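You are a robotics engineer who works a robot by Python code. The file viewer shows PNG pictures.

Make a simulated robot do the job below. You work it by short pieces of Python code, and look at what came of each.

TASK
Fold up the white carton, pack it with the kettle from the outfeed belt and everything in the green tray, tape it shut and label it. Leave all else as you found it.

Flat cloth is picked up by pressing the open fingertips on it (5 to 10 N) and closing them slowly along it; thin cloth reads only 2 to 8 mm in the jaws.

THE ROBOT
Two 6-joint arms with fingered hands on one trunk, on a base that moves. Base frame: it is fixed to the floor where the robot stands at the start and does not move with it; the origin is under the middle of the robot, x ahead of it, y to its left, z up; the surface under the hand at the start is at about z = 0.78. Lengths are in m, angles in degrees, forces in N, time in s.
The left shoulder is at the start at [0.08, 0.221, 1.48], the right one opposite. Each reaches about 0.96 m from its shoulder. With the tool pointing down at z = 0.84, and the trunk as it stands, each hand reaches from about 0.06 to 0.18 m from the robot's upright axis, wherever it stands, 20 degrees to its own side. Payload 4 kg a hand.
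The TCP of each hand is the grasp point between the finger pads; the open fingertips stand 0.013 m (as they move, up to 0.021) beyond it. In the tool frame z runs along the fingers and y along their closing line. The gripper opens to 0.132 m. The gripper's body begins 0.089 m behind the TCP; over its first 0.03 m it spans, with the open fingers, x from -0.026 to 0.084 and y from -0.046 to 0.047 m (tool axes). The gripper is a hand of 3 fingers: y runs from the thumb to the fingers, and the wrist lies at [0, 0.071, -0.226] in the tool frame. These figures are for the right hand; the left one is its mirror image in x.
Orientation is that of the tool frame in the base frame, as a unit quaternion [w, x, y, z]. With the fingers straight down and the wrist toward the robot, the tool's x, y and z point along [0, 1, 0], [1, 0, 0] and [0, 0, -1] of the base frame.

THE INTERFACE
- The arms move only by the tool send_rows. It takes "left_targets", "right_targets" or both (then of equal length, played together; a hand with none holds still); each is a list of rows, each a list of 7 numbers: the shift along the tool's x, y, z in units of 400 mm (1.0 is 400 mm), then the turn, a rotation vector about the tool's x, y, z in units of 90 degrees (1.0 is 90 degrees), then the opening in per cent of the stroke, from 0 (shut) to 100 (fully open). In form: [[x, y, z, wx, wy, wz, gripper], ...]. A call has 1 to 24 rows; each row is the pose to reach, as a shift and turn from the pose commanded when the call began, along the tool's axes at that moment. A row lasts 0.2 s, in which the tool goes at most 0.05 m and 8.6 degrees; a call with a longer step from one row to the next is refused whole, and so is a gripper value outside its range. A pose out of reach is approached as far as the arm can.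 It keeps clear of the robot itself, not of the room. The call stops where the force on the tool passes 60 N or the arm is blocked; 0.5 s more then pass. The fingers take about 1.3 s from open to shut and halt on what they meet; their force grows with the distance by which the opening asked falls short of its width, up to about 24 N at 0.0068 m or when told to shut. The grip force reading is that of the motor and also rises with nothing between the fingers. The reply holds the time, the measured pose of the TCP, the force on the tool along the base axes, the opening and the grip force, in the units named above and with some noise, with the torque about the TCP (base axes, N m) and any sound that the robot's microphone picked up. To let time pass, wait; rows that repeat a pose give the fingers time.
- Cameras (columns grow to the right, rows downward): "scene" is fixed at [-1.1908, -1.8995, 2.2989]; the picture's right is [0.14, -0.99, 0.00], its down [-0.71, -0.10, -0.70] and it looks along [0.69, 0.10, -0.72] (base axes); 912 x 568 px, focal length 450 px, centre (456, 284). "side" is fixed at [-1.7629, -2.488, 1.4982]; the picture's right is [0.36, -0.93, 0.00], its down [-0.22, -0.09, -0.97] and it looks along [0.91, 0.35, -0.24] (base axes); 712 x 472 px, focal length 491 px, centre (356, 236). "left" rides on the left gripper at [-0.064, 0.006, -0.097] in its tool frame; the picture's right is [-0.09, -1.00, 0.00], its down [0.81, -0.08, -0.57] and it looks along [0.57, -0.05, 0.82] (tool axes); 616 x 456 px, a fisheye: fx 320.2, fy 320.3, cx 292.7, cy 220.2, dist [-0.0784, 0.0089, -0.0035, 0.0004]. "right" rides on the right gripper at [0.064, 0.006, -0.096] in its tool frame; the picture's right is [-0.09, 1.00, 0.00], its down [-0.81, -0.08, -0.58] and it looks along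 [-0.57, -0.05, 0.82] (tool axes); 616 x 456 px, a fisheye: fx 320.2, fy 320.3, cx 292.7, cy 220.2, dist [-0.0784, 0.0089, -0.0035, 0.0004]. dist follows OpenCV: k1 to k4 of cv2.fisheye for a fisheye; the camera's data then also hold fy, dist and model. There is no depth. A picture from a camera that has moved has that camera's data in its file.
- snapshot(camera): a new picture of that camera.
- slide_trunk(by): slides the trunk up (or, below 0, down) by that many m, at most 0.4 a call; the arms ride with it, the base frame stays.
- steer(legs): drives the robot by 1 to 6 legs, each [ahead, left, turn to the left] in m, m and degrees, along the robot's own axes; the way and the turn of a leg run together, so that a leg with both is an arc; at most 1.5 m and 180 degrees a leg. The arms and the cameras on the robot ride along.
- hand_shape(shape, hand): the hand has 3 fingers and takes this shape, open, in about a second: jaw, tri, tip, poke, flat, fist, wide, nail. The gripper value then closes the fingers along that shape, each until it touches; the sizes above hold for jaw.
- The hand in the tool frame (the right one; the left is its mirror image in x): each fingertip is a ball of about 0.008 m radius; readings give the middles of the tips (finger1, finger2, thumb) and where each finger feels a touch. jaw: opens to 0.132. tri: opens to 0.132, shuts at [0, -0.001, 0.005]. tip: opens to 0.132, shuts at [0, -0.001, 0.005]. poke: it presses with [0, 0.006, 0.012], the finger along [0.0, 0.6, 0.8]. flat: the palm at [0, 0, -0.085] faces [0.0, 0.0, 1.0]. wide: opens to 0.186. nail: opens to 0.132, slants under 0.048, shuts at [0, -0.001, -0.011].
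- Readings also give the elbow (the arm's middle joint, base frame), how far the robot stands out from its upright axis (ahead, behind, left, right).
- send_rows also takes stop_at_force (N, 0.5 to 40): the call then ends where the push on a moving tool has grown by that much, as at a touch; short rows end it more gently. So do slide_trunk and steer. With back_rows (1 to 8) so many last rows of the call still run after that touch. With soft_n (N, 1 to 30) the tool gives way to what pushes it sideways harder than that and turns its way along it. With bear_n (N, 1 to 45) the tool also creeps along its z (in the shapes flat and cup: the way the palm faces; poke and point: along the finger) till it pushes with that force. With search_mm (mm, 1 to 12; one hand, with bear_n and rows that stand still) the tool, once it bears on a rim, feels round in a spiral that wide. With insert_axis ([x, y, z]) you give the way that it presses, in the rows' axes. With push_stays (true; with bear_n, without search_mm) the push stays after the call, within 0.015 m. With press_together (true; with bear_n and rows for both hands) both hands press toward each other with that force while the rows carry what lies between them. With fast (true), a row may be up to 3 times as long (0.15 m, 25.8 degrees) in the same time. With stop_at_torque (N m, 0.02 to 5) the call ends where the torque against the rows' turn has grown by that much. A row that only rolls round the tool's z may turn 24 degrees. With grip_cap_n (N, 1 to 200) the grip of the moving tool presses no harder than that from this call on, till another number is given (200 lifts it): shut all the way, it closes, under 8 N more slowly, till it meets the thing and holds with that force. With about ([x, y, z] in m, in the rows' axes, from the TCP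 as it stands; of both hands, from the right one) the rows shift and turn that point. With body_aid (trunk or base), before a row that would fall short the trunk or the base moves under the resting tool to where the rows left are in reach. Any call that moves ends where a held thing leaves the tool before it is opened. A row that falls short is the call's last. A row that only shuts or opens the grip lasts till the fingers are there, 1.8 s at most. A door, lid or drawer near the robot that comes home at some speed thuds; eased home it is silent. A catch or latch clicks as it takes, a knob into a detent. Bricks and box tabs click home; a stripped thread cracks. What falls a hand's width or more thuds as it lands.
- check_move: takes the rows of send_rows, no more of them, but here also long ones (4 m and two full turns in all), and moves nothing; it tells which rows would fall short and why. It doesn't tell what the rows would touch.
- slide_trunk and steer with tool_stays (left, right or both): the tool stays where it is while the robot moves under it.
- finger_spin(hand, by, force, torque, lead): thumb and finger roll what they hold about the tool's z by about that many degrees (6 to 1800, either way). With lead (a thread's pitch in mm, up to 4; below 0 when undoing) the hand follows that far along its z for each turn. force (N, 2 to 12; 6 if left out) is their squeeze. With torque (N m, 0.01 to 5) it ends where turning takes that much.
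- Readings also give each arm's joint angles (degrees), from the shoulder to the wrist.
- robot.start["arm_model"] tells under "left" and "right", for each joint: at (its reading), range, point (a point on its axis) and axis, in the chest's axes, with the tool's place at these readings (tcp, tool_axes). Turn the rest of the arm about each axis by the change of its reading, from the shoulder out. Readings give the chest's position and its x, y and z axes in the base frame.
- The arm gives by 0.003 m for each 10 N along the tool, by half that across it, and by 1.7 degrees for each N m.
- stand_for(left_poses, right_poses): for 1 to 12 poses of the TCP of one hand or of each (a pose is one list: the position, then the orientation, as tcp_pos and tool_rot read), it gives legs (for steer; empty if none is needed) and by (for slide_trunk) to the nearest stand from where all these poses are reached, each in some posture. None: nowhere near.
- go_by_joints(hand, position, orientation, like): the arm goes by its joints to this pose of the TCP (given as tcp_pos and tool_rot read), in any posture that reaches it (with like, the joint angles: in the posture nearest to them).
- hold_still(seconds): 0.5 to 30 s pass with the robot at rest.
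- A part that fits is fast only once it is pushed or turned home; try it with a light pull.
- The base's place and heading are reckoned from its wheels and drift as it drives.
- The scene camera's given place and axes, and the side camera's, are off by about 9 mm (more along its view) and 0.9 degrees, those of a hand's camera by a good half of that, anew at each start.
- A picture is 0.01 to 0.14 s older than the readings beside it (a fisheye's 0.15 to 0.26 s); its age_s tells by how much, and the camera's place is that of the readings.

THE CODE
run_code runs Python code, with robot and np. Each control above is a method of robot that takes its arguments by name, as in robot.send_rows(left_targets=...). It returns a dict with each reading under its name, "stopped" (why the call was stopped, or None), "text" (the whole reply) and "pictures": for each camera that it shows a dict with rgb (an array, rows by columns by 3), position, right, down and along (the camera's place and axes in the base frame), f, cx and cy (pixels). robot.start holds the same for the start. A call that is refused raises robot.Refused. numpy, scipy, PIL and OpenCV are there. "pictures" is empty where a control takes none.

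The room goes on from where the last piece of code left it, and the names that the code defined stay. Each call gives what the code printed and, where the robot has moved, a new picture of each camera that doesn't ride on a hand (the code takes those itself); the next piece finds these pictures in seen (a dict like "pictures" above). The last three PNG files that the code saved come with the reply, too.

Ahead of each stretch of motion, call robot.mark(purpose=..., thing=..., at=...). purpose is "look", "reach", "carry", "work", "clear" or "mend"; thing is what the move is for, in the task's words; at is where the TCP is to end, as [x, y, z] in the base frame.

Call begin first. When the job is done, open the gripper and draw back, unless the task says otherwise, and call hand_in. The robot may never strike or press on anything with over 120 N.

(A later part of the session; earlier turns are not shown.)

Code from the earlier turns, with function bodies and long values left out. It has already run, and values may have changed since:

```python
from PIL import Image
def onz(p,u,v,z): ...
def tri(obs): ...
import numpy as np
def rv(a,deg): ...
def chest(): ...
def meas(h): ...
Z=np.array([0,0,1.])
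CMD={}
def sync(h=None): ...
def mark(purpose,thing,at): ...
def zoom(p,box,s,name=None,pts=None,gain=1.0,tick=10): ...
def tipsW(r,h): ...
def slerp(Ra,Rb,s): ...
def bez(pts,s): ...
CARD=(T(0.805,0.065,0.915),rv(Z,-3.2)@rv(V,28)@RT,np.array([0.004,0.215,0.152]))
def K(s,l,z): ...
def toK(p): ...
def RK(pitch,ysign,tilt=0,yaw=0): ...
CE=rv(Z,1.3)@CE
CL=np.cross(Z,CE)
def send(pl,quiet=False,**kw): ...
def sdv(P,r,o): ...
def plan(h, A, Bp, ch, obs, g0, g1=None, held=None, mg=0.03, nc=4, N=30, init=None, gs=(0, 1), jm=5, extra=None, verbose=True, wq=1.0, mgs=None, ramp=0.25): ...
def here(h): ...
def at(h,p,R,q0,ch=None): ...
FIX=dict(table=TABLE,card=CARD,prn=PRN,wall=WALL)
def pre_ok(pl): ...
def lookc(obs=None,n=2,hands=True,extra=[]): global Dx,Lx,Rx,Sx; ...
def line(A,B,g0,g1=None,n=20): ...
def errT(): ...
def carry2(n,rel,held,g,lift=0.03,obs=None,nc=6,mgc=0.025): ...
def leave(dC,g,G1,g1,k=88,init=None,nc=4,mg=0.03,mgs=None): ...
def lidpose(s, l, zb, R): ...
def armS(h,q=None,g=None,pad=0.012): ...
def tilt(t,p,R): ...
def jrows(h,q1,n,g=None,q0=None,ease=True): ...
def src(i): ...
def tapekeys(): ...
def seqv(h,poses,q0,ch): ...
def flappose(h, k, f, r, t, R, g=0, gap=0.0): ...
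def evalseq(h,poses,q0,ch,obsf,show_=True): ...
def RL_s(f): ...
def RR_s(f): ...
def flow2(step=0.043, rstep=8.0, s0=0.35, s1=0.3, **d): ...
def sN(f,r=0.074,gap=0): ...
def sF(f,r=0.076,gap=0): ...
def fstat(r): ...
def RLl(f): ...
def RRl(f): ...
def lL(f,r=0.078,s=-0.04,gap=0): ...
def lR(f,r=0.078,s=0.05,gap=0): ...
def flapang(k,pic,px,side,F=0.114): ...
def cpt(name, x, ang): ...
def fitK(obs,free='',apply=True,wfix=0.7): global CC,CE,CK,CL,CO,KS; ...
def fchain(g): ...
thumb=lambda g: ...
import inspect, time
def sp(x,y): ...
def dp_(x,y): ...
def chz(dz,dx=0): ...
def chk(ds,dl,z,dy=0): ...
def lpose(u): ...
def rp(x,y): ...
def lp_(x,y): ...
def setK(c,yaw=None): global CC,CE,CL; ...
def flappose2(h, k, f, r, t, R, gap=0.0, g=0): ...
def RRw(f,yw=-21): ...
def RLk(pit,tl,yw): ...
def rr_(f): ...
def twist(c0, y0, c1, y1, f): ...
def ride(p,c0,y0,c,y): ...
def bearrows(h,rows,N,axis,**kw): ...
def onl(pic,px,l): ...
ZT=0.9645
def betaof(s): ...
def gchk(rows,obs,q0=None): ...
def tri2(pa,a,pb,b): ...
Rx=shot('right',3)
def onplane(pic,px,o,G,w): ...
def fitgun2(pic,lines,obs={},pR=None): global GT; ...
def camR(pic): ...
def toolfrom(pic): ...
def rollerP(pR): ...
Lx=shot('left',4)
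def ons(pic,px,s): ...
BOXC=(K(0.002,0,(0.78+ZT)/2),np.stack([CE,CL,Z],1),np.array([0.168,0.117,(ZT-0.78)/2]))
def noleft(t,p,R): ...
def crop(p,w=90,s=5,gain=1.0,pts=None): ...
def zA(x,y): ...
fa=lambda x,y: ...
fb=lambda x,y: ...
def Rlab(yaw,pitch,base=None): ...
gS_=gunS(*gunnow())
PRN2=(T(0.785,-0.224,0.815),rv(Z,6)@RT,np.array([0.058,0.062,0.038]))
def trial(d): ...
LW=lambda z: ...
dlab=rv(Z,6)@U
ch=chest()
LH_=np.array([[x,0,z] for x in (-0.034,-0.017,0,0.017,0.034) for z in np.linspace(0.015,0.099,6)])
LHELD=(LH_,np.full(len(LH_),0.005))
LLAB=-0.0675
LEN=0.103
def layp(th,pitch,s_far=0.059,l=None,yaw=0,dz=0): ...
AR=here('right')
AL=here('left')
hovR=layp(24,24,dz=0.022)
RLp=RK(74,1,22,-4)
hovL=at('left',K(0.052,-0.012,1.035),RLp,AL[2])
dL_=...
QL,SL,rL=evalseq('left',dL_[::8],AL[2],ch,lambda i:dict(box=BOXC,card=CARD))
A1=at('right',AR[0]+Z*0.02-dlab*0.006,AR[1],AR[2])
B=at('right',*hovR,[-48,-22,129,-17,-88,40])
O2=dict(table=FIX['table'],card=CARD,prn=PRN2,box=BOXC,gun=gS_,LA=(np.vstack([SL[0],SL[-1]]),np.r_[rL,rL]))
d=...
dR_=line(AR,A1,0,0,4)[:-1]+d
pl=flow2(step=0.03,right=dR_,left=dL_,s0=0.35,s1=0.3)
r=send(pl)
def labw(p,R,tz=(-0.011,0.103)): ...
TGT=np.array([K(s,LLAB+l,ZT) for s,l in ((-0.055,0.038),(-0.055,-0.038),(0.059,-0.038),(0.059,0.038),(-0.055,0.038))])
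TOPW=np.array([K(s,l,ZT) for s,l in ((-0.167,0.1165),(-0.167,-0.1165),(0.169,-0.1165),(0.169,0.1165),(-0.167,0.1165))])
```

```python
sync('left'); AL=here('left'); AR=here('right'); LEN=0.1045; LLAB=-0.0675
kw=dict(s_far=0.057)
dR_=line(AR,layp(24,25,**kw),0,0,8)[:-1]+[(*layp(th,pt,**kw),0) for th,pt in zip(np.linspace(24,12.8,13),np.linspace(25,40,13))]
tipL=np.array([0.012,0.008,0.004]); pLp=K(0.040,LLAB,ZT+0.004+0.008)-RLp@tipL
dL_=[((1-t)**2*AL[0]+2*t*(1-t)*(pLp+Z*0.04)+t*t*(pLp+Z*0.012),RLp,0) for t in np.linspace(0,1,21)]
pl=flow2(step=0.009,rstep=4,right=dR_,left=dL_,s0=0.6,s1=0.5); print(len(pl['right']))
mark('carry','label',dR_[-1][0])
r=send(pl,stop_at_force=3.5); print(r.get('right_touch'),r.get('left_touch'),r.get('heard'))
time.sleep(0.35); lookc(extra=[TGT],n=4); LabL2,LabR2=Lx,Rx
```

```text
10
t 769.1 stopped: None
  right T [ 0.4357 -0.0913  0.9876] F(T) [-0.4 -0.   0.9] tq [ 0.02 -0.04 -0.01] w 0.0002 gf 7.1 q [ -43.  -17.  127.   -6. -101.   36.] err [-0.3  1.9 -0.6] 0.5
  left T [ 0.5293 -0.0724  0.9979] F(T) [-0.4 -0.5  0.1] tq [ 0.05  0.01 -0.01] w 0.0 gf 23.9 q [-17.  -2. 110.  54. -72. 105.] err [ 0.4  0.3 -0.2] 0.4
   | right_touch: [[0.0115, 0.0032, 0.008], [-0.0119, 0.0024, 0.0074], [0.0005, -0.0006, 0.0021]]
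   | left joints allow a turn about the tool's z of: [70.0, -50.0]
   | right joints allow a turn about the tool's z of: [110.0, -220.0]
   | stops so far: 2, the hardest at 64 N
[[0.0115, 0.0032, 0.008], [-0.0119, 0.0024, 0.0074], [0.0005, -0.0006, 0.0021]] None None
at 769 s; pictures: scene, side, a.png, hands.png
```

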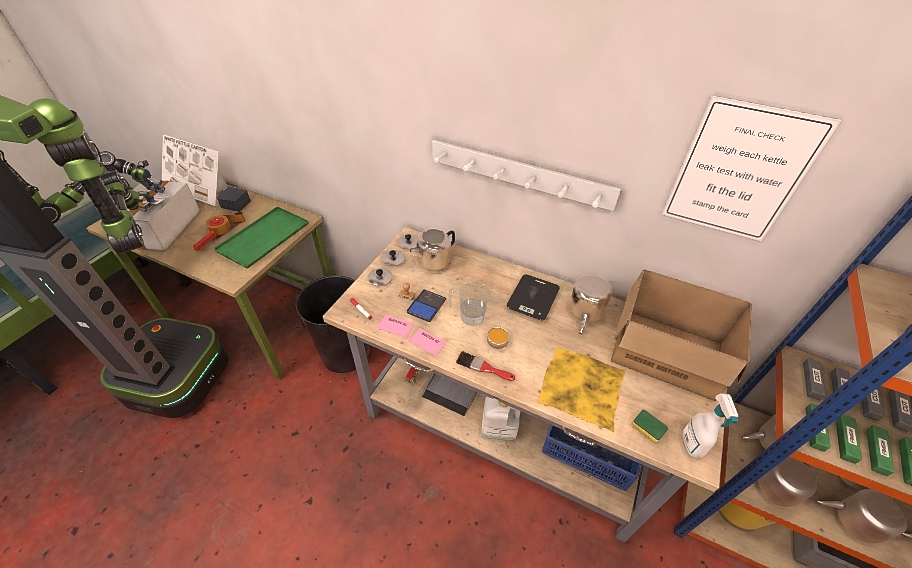

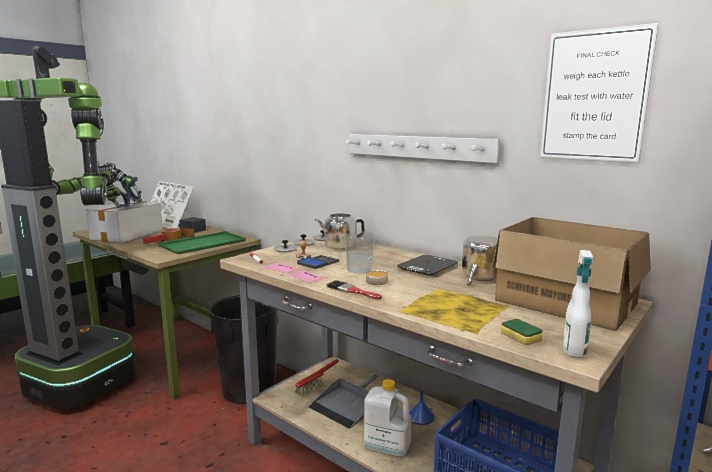

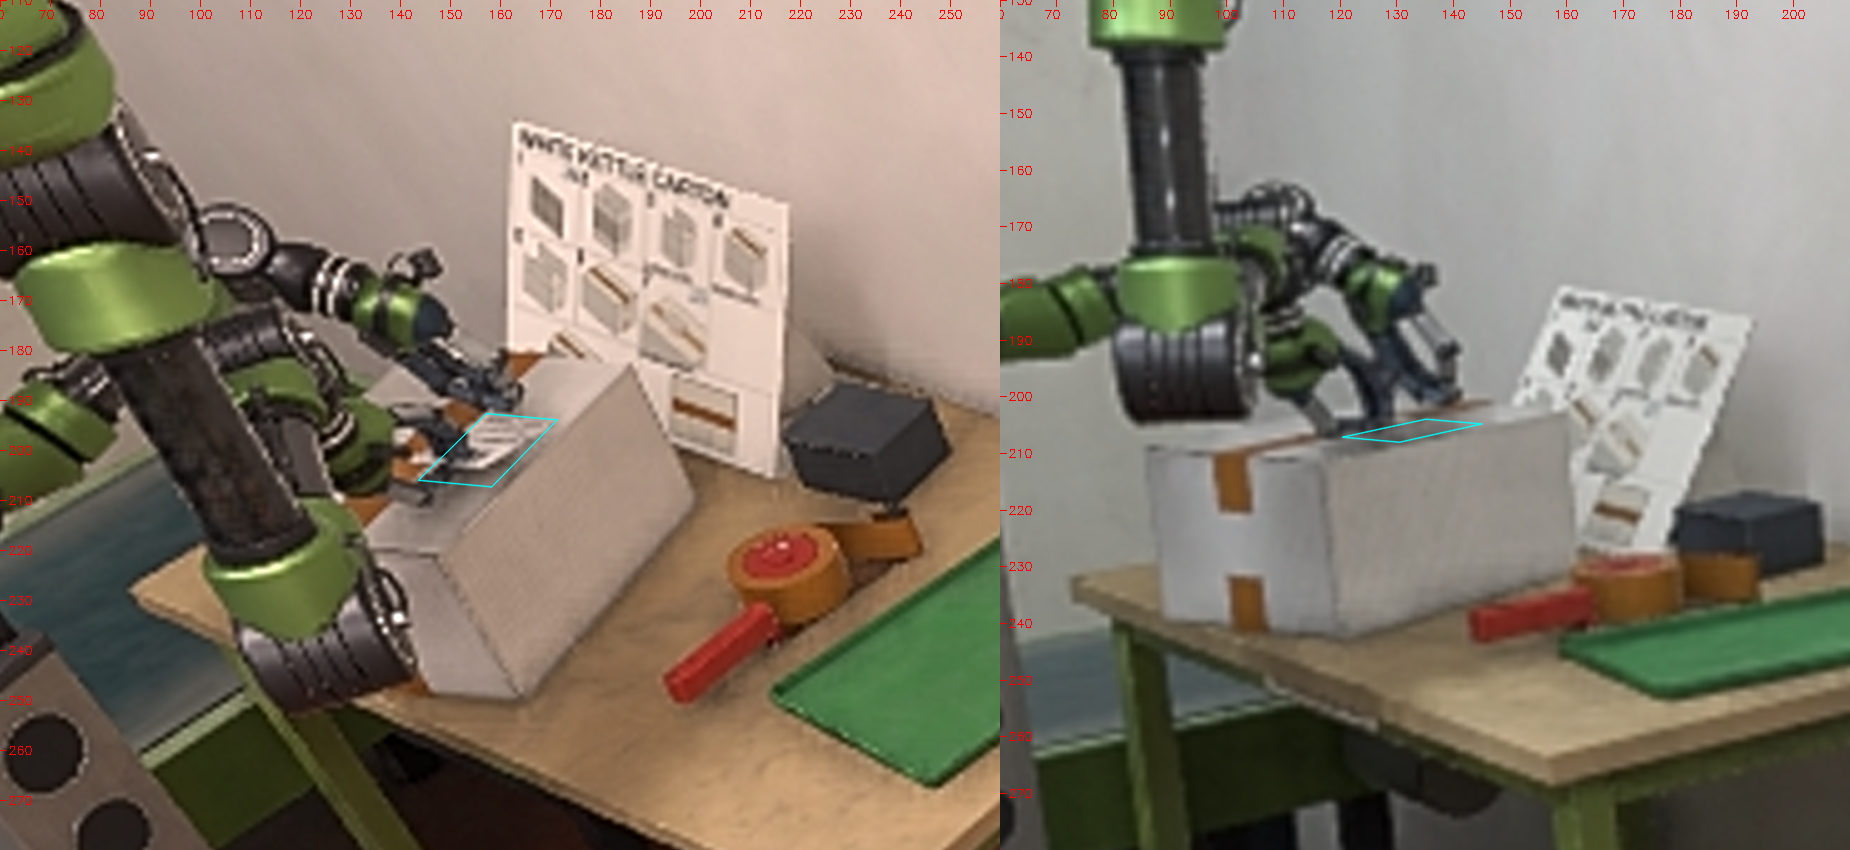

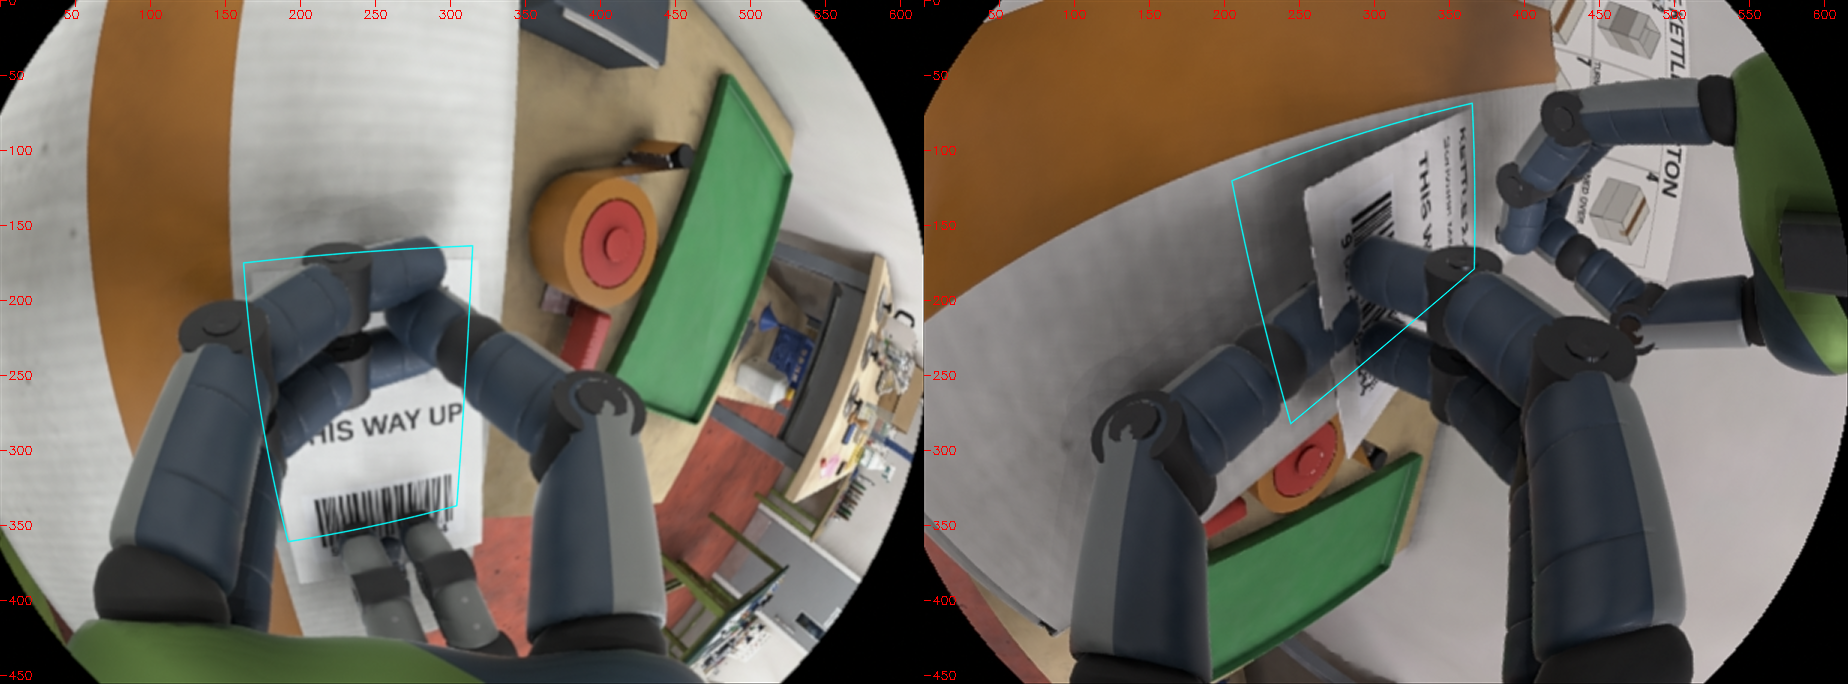

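```python
Image.fromarray(zoom(LabL2,(120,140,380,420),4,tick=10,gain=1.0)).save('l.png')
for nm,px,z in (('farL',(166,179),ZT+0.001),('farR',(319,173),ZT+0.001),('nearL',(199,388),0.9885),('nearR',(321,362),0.9885),('tapeR',(153,150),ZT),('tapeR',(157,20),ZT),('tapeR',(200,420),ZT),('edge',(342,150),ZT),('edge',(324,330),ZT)): print(nm,toK(onz(LabL2,*px,z)).round(4))
for nm,px,z in (('farL',(362.5,74.5),ZT+0.001),('nearL',(254,127),0.9885),('nearR',(284,305),0.9885),('tapeR',(350,65),ZT),('tapeR',(160,122),ZT)): print('R',nm,toK(onz(LabR2,*px,z)).round(4))
for nm,a,b in (('farL',(166,179),(362.5,74.5)),('nearL',(199,388),(254,127)),('nearR',(321,362),(284,305))):
    X,e=tri([(LabL2,*a),(LabR2,*b)]); print(nm,toK(X).round(4),np.round(e,4))
```

```text
farL [ 0.0572 -0.0312  0.9655]
farR [ 0.0541 -0.1077  0.9655]
nearL [-0.0545 -0.0294  0.9885]
nearR [-0.0577 -0.106   0.9885]
tapeR [ 0.0708 -0.0259  0.9645]
tapeR [ 0.1317 -0.0258  0.9645]
tapeR [-0.1254 -0.0221  0.9645]
edge [ 0.0659 -0.1215  0.9645]
edge [-0.0538 -0.1204  0.9645]
R farL [ 0.0533 -0.0325  0.9655]
R nearL [-0.0548 -0.0296  0.9885]
R nearR [-0.0547 -0.1052  0.9885]
R tapeR [ 0.0411 -0.0253  0.9645]
R tapeR [-0.0715 -0.0239  0.9645]
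farL [ 0.0566 -0.0322  0.9638] [0.0009 0.0009]
nearL [-0.0547 -0.0295  0.9884] [0.0001 0.0001]
nearR [-0.0555 -0.1046  0.9897] [0.0007 0.0007]
at 769 s; pictures: l.png
```

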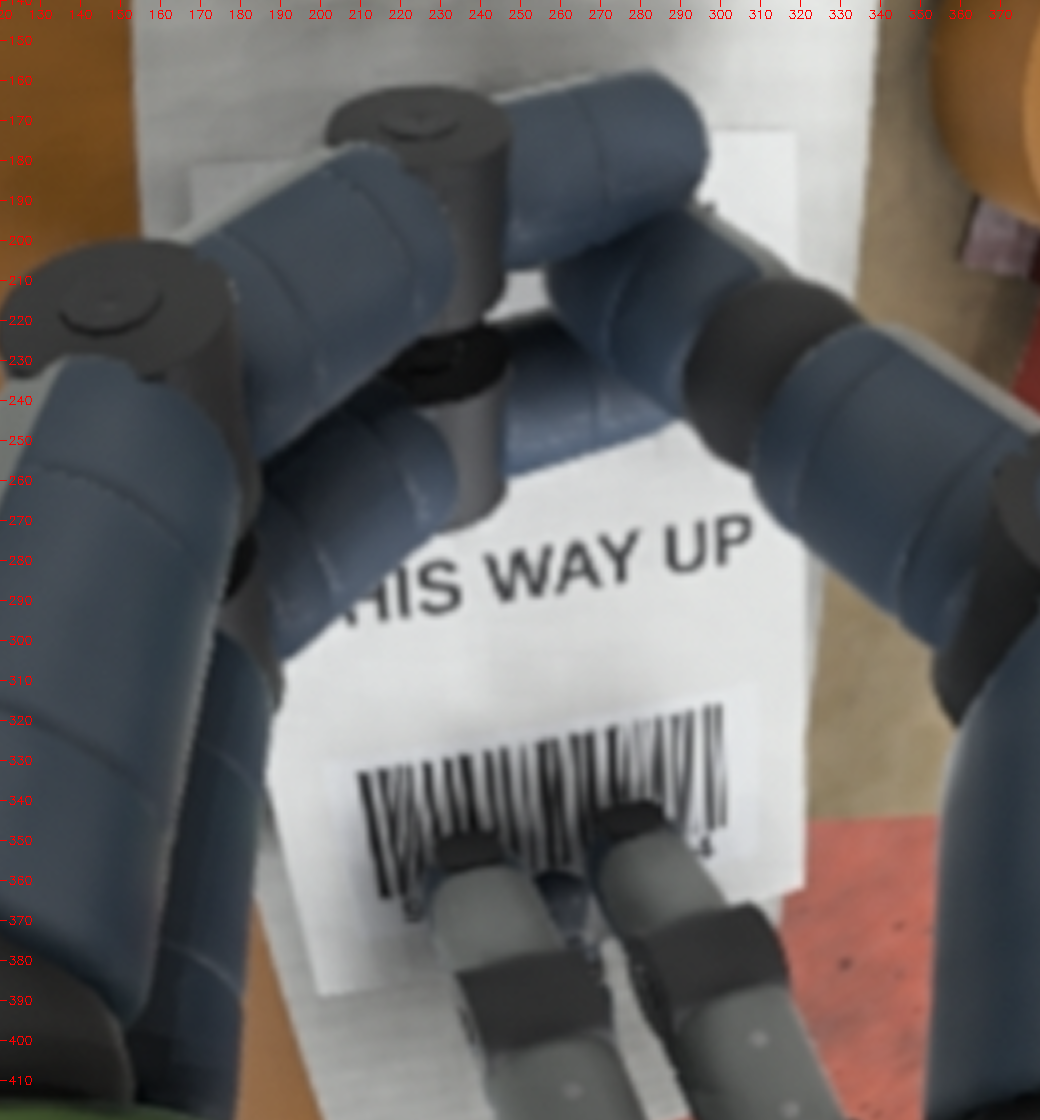

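```python
mark('work','label',pLp)
r=send({'left':[(pLp+Z*0.006,RLp,0),(pLp+Z*0.002,RLp,0)]},quiet=True)
r=bearrows('left',[(*CMD['left'],0)]*4,3,-Z,push_stays=True); fstat(r); print(r.get('heard'),r.get('left_touch'),r.get('right_touch'))
time.sleep(0.3); lookc(extra=[TGT],n=3)
```

```text
left K [ 0.0514 -0.0737  0.9836] F(K) [ 0.2  0.2 -0.1] 
    right K [-0.0447 -0.0653  0.9877] F(K) [ 0.4 -0.3  0.7] [[0.0121, 0.0032, 0.0083], [-0.0118, 0.0019, 0.0076], [0.0008, -0.0012, 0.0019]]
None None [[0.0121, 0.0032, 0.0083], [-0.0118, 0.0019, 0.0076], [0.0008, -0.0012, 0.0019]]
at 771 s; pictures: scene, side, a.png, hands.png
```

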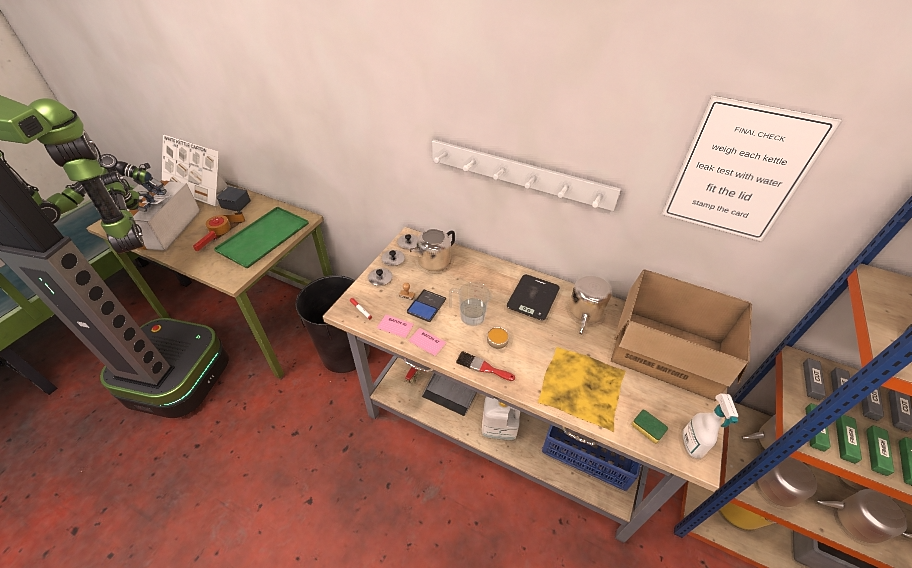

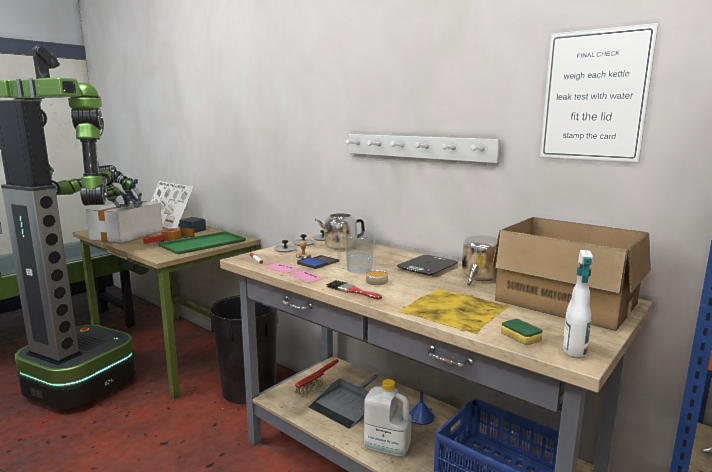

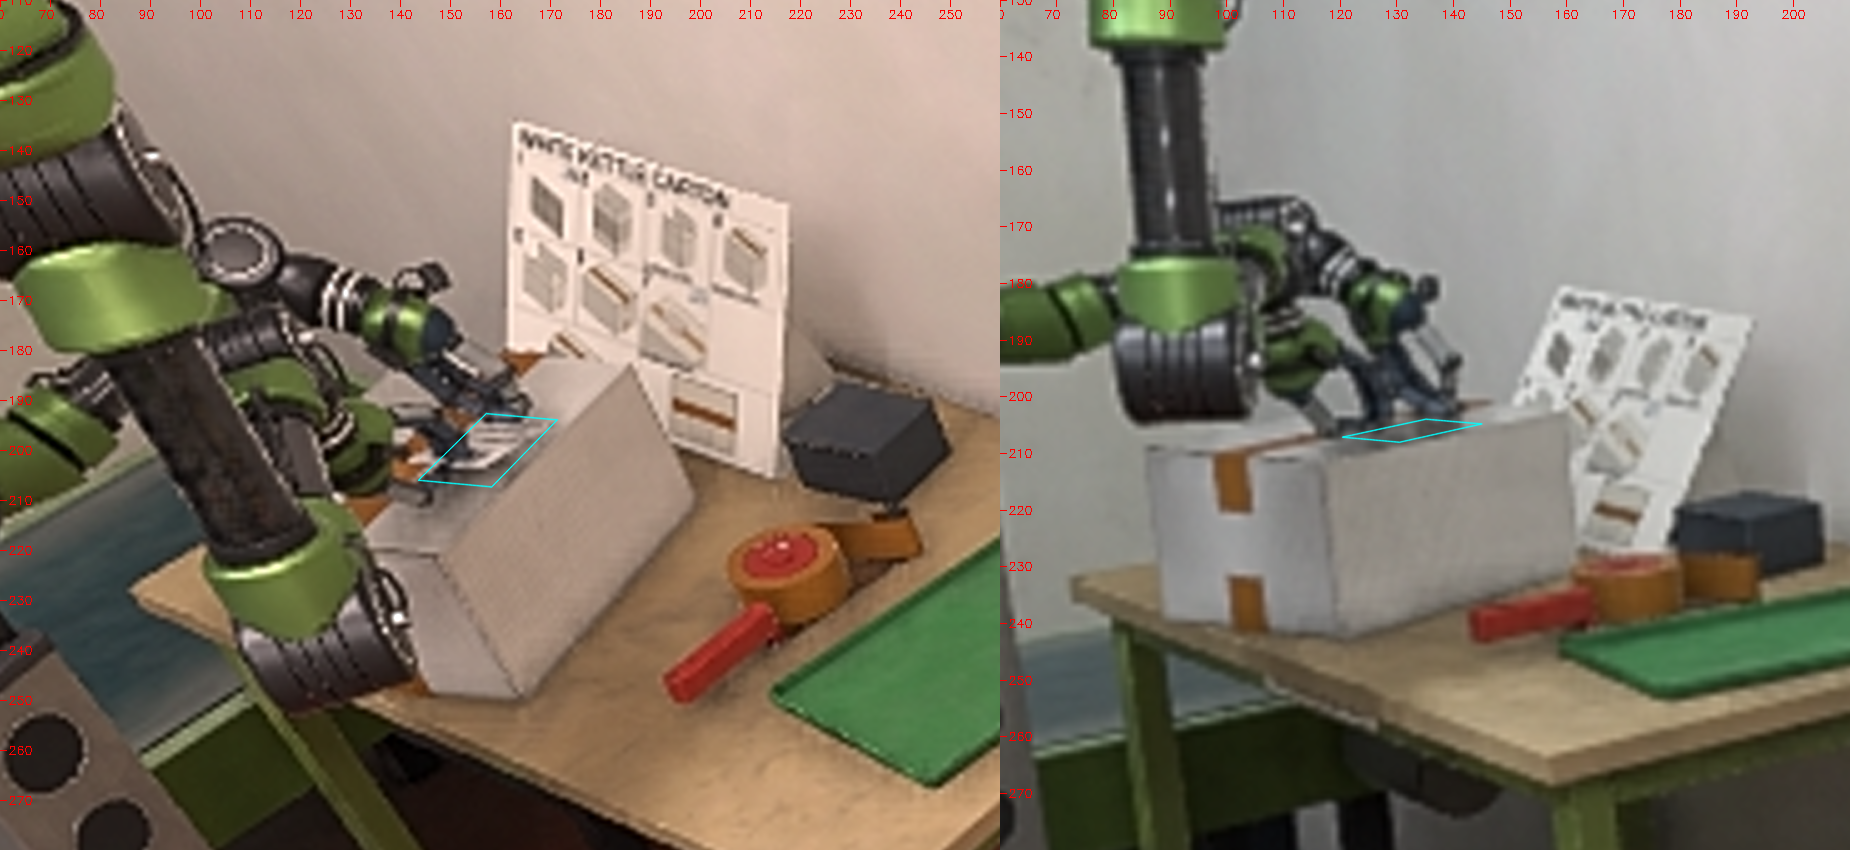

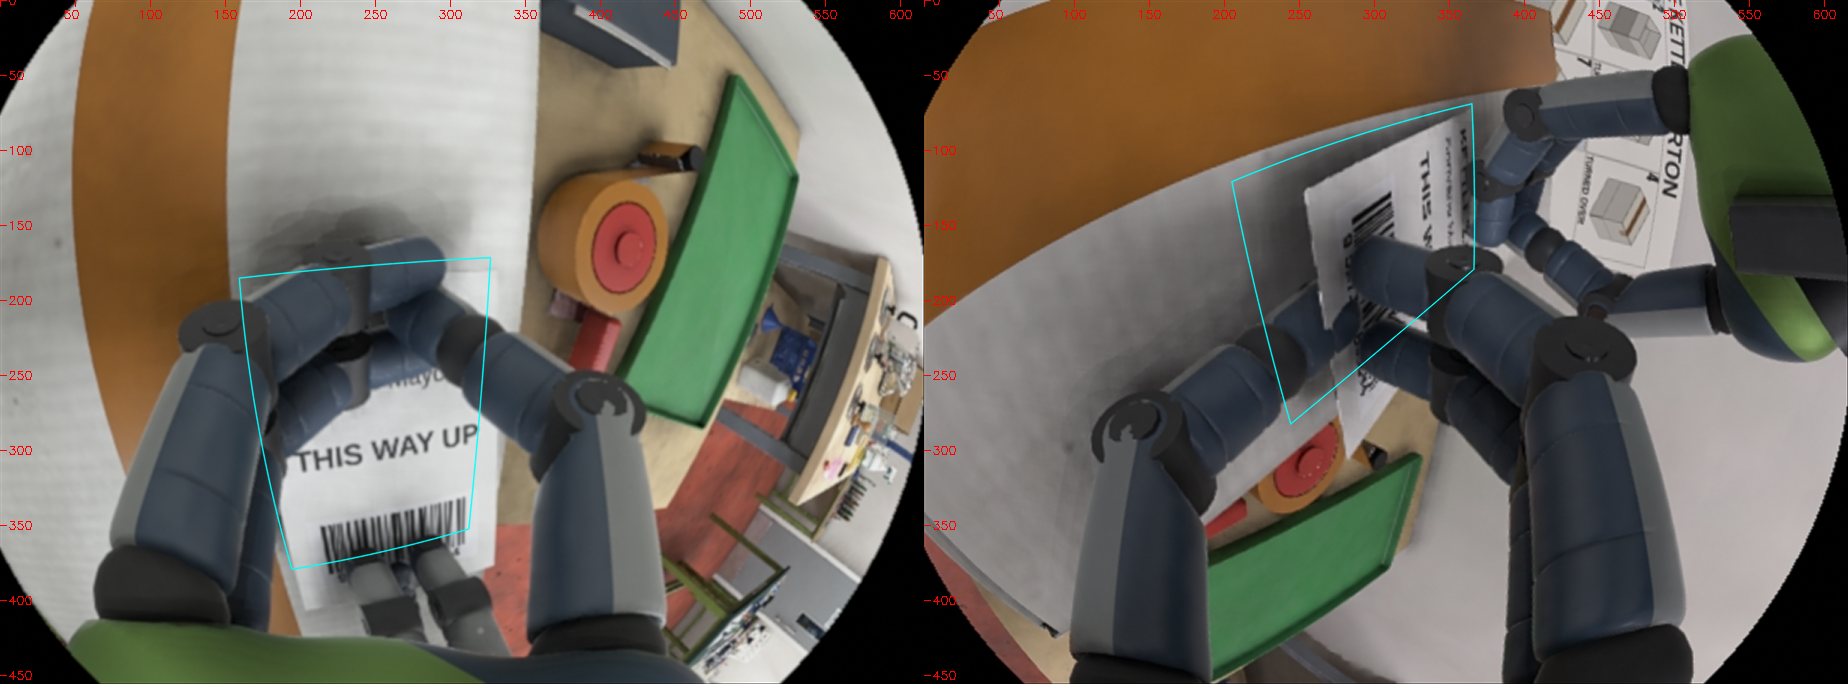

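```python
print(r['left_fingertips'],[toK(t).round(4) for t in tipsW(r,'left')]); print(r['right_fingertips'],[toK(t).round(4) for t in tipsW(r,'right')])
p,R=meas('left'); print(toK(p+R@np.array([0.014,0.021,-0.004])).round(4)); print(r['text'])
```

```text
[[-0.0115, 0.0012, 0.004], [0.0122, -0.0006, 0.0004], [-0.0006, -0.0014, 0.0021]] [array([ 0.0636, -0.0737,  0.9825]), array([ 0.0397, -0.0749,  0.9804]), array([ 0.0524, -0.0758,  0.9824])]
[[0.0117, 0.0079, 0.0046], [-0.012, 0.0077, 0.0043], [-0.0004, -0.0075, 0.0052]] [array([-0.0361, -0.0536,  0.9908]), array([-0.0364, -0.0773,  0.9908]), array([-0.0456, -0.0657,  0.9786])]
[ 0.0382 -0.0534  0.9756]
t: 771.1
left_tcp_pos: [0.4934, -0.2079, 0.9836]
left_tool_rot: [0.13, 0.0, 0.972, -0.196]
left_force: [0.2, 0.2, -0.1]
left_mean force: [-0.1, -0.02, 0.1]
left_still pressing with: 3
left_torque: [0.0, 0.0, -0.02]
left_grip_width: 0.0
left_grip_force: 24.2
left_shape: wide
left_fingertips: [[-0.0115, 0.0012, 0.004], [0.0122, -0.0006, 0.0004], [-0.0006, -0.0014, 0.0021]]
left_joint angles: [-16.7, -2.1, 0.0, 107.4, 54.6, -70.3, 102.6]
left_elbow: [0.1228, 0.0657, 1.1033]
right_tcp_pos: [0.3972, -0.2008, 0.9877]
right_tool_rot: [0.294, 0.637, 0.646, 0.302]
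right_force: [0.4, -0.3, 0.7]
right_mean force: [0.19, -0.02, 0.83]
right_torque: [0.0, -0.06, 0.02]
right_grip_width: 0.0002
right_grip_force: 7.3
right_shape: wide
right_fingertips: [[0.0117, 0.0079, 0.0046], [-0.012, 0.0077, 0.0043], [-0.0004, -0.0075, 0.0052]]
right_touch: [[0.0121, 0.0032, 0.0083], [-0.0118, 0.0019, 0.0076], [0.0008, -0.0012, 0.0019]]
right_joint angles: [-42.7, -17.4, 0.0, 126.7, -5.9, -101.2, 35.8]
right_elbow: [0.0044, -0.4096, 1.1121]
left joints allow a turn about the tool's z of: [70.0, -50.0]
trunk travel left (down, up): [-0.733, 0.107]
robot x, y, heading: [0.0016, -0.1349, -4.2]
stands out: [0.546, 0.29, 0.31, 0.351]
chest position: [0.0027, -0.1395, 1.4808]
chest axes: [[0.997, -0.0774, -0.0012], [0.0774, 0.997, 0.0001], [0.0012, -0.0002, 1.0]]
stops so far: 2, the hardest at 64 N
at 771 s; pictures: none, as the robot has not moved
```

```python
r=bearrows('left',[(*CMD['left'],0)]*6,3,-Z,push_stays=True); fstat(r); print(r.get('heard'),r.get('left_mean force'),r.get('right_mean force'))
p,R=meas('left'); print([toK(p+R@np.array(t)).round(4) for t in (r.get('left_touch') or []) if t is not None])
time.sleep(0.3); lookc(extra=[TGT],n=3)
```

```text
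left K [ 0.0517 -0.0737  0.9808] F(K) [1.1 1.5 4.3] 
    right K [-0.0446 -0.0652  0.9875] F(K) [ 1.  -0.1  0.2] [[0.0118, 0.0031, 0.0078], [-0.0118, 0.002, 0.0073], [0.0004, -0.0002, 0.0011]]
None [-0.15, 0.31, 1.84] [0.0, -0.01, 0.17]
[]
at 772 s; pictures: scene, side, a.png, hands.png
```

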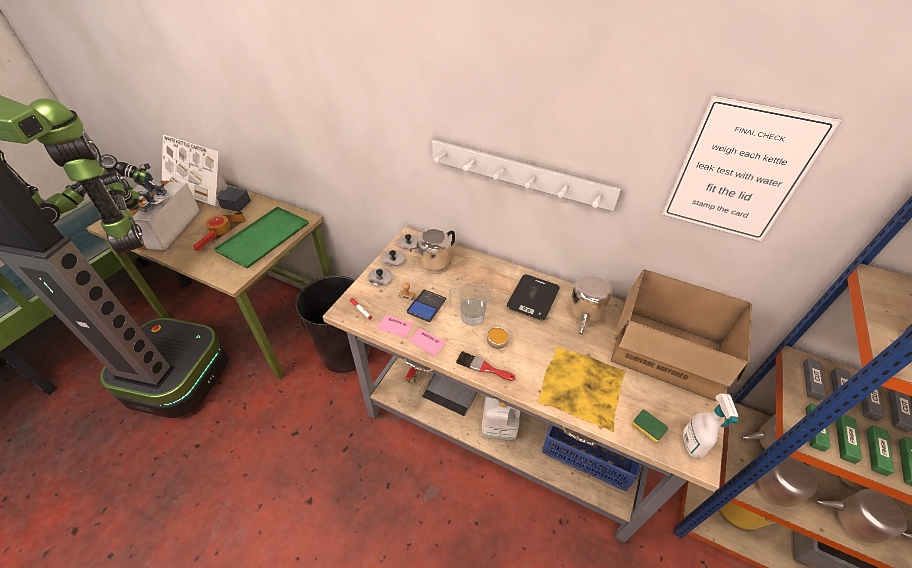

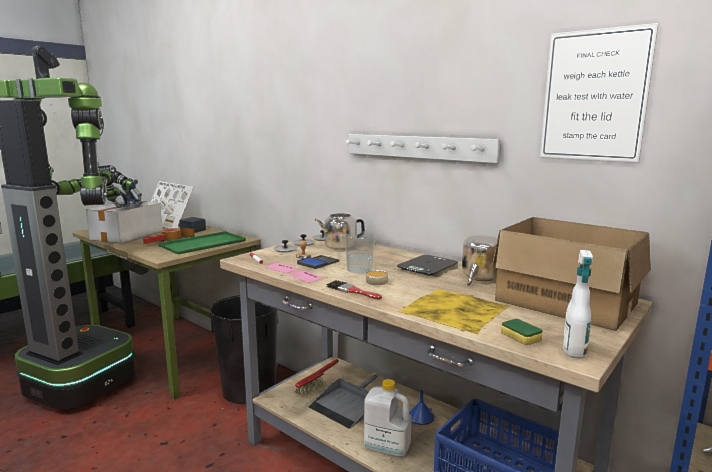

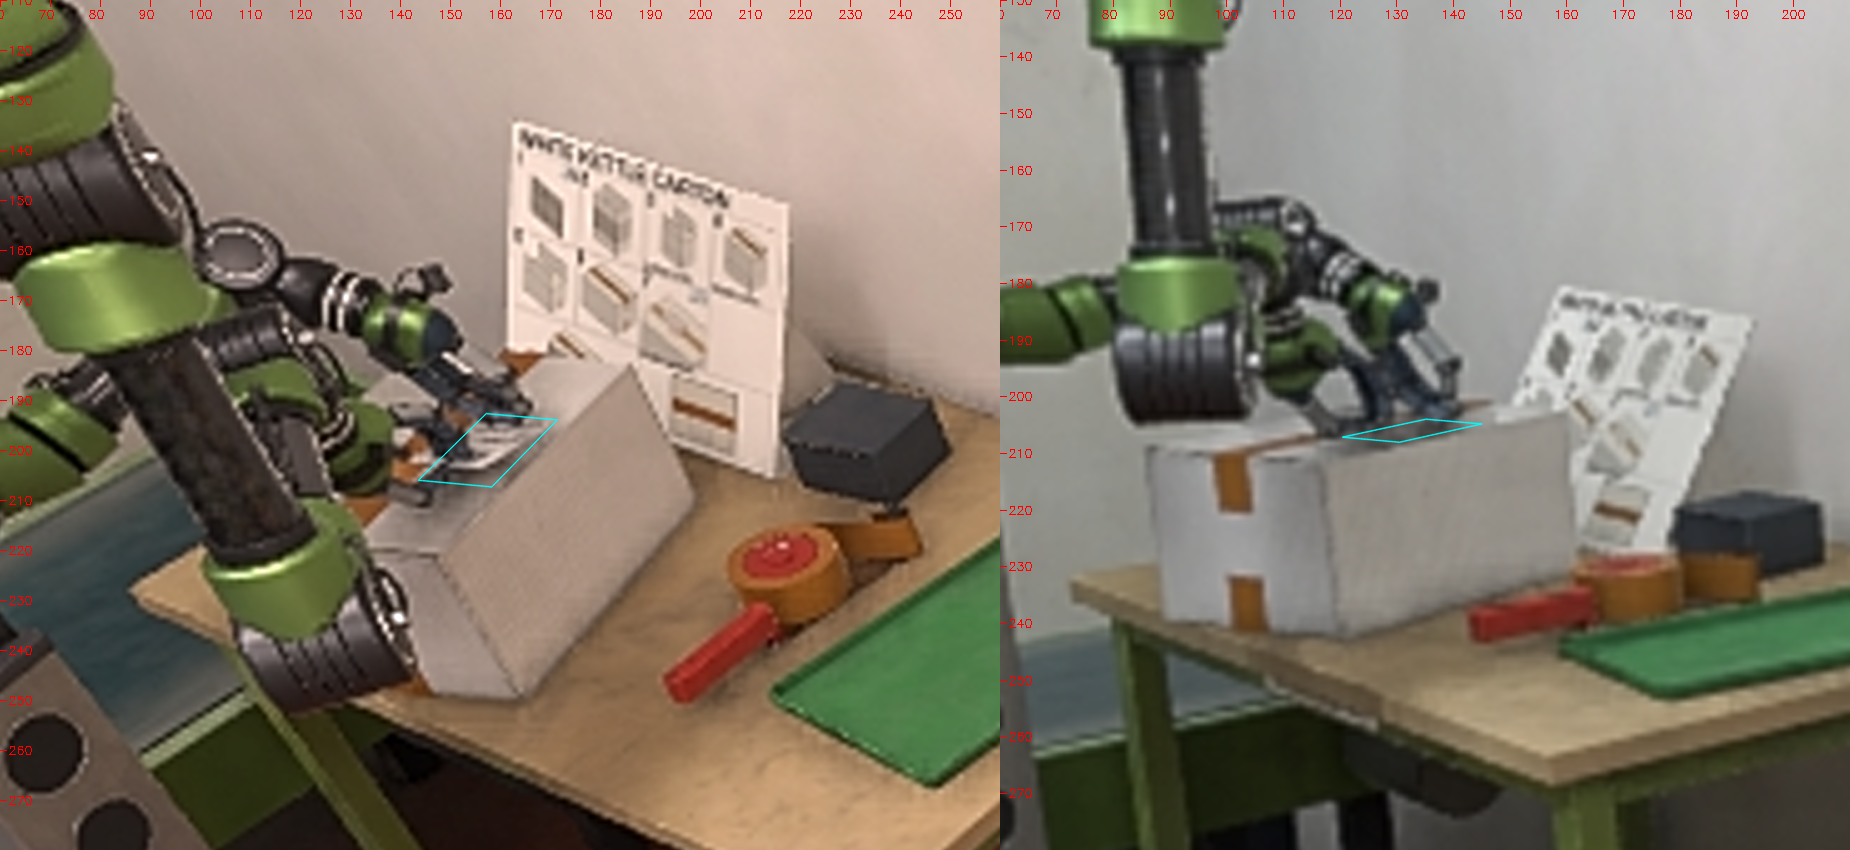

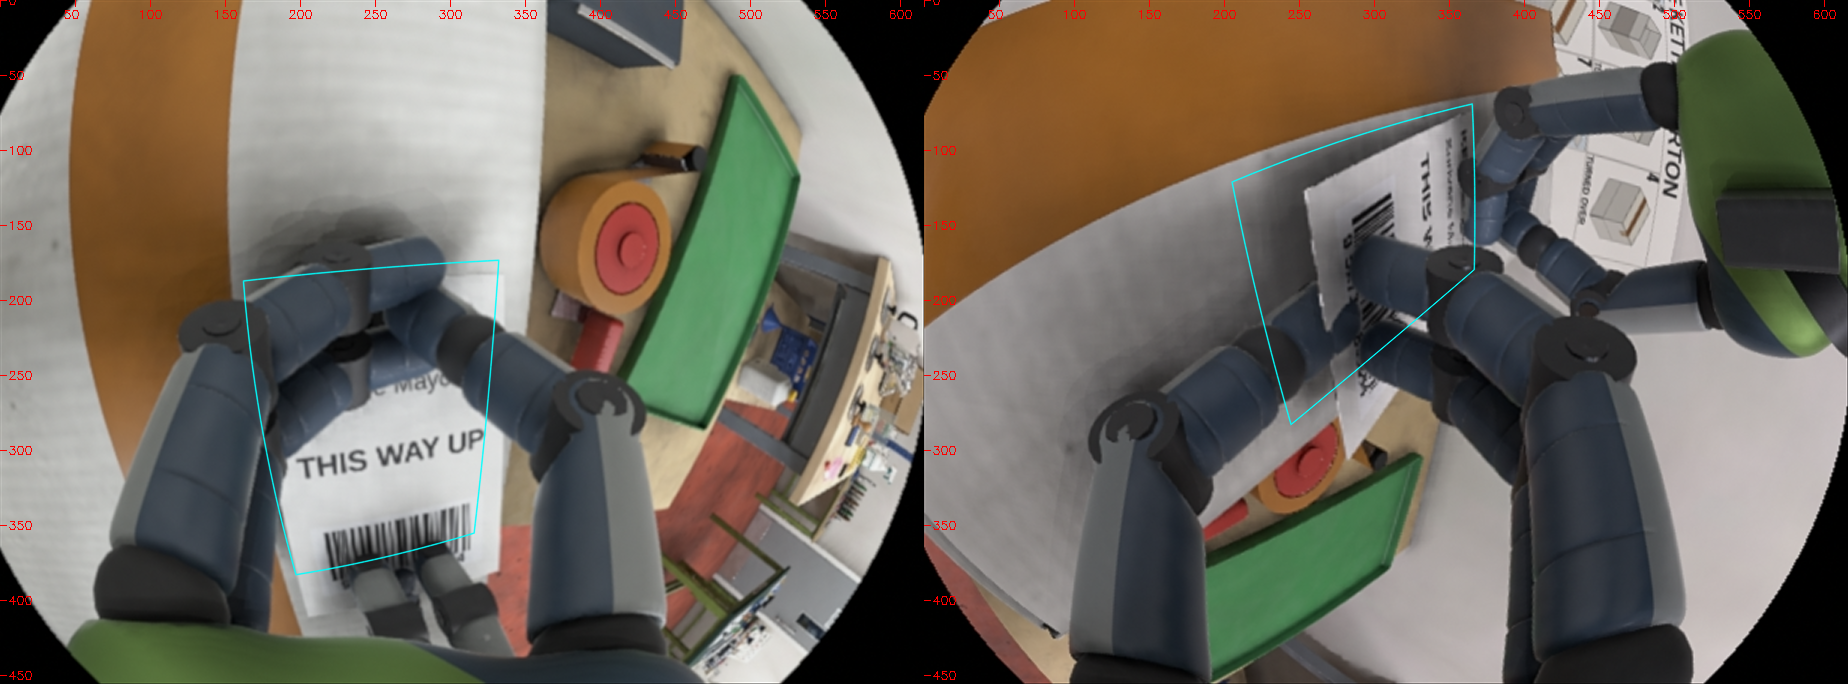

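```python
p0,R0=CMD['right']
mark('clear','label',p0-CE*0.03+Z*0.003)
rows=[(p0+Z*0.001,R0,6),(p0+Z*0.001,R0,6)]+[(p0-CE*a+Z*b,R0,6) for a,b in ((0.004,0.001),(0.010,0.001),(0.017,0.0015),(0.024,0.002),(0.030,0.004))]
r=send({'right':rows},quiet=True); fstat(r); print(r.get('heard'),r['stopped'],r['right_grip_width'])
time.sleep(0.35); lookc(extra=[TGT],n=3); LabL3,LabR3=Lx,Rx
```

```text
left K [ 0.0512 -0.0732  0.9778] F(K) [ 0.8 -0.3  0.2] 
    right K [-0.0755 -0.0661  0.9918] F(K) [ 0.1  0.1 -0.9] 
None None 0.0084
at 774 s; pictures: scene, side, a.png, hands.png
```

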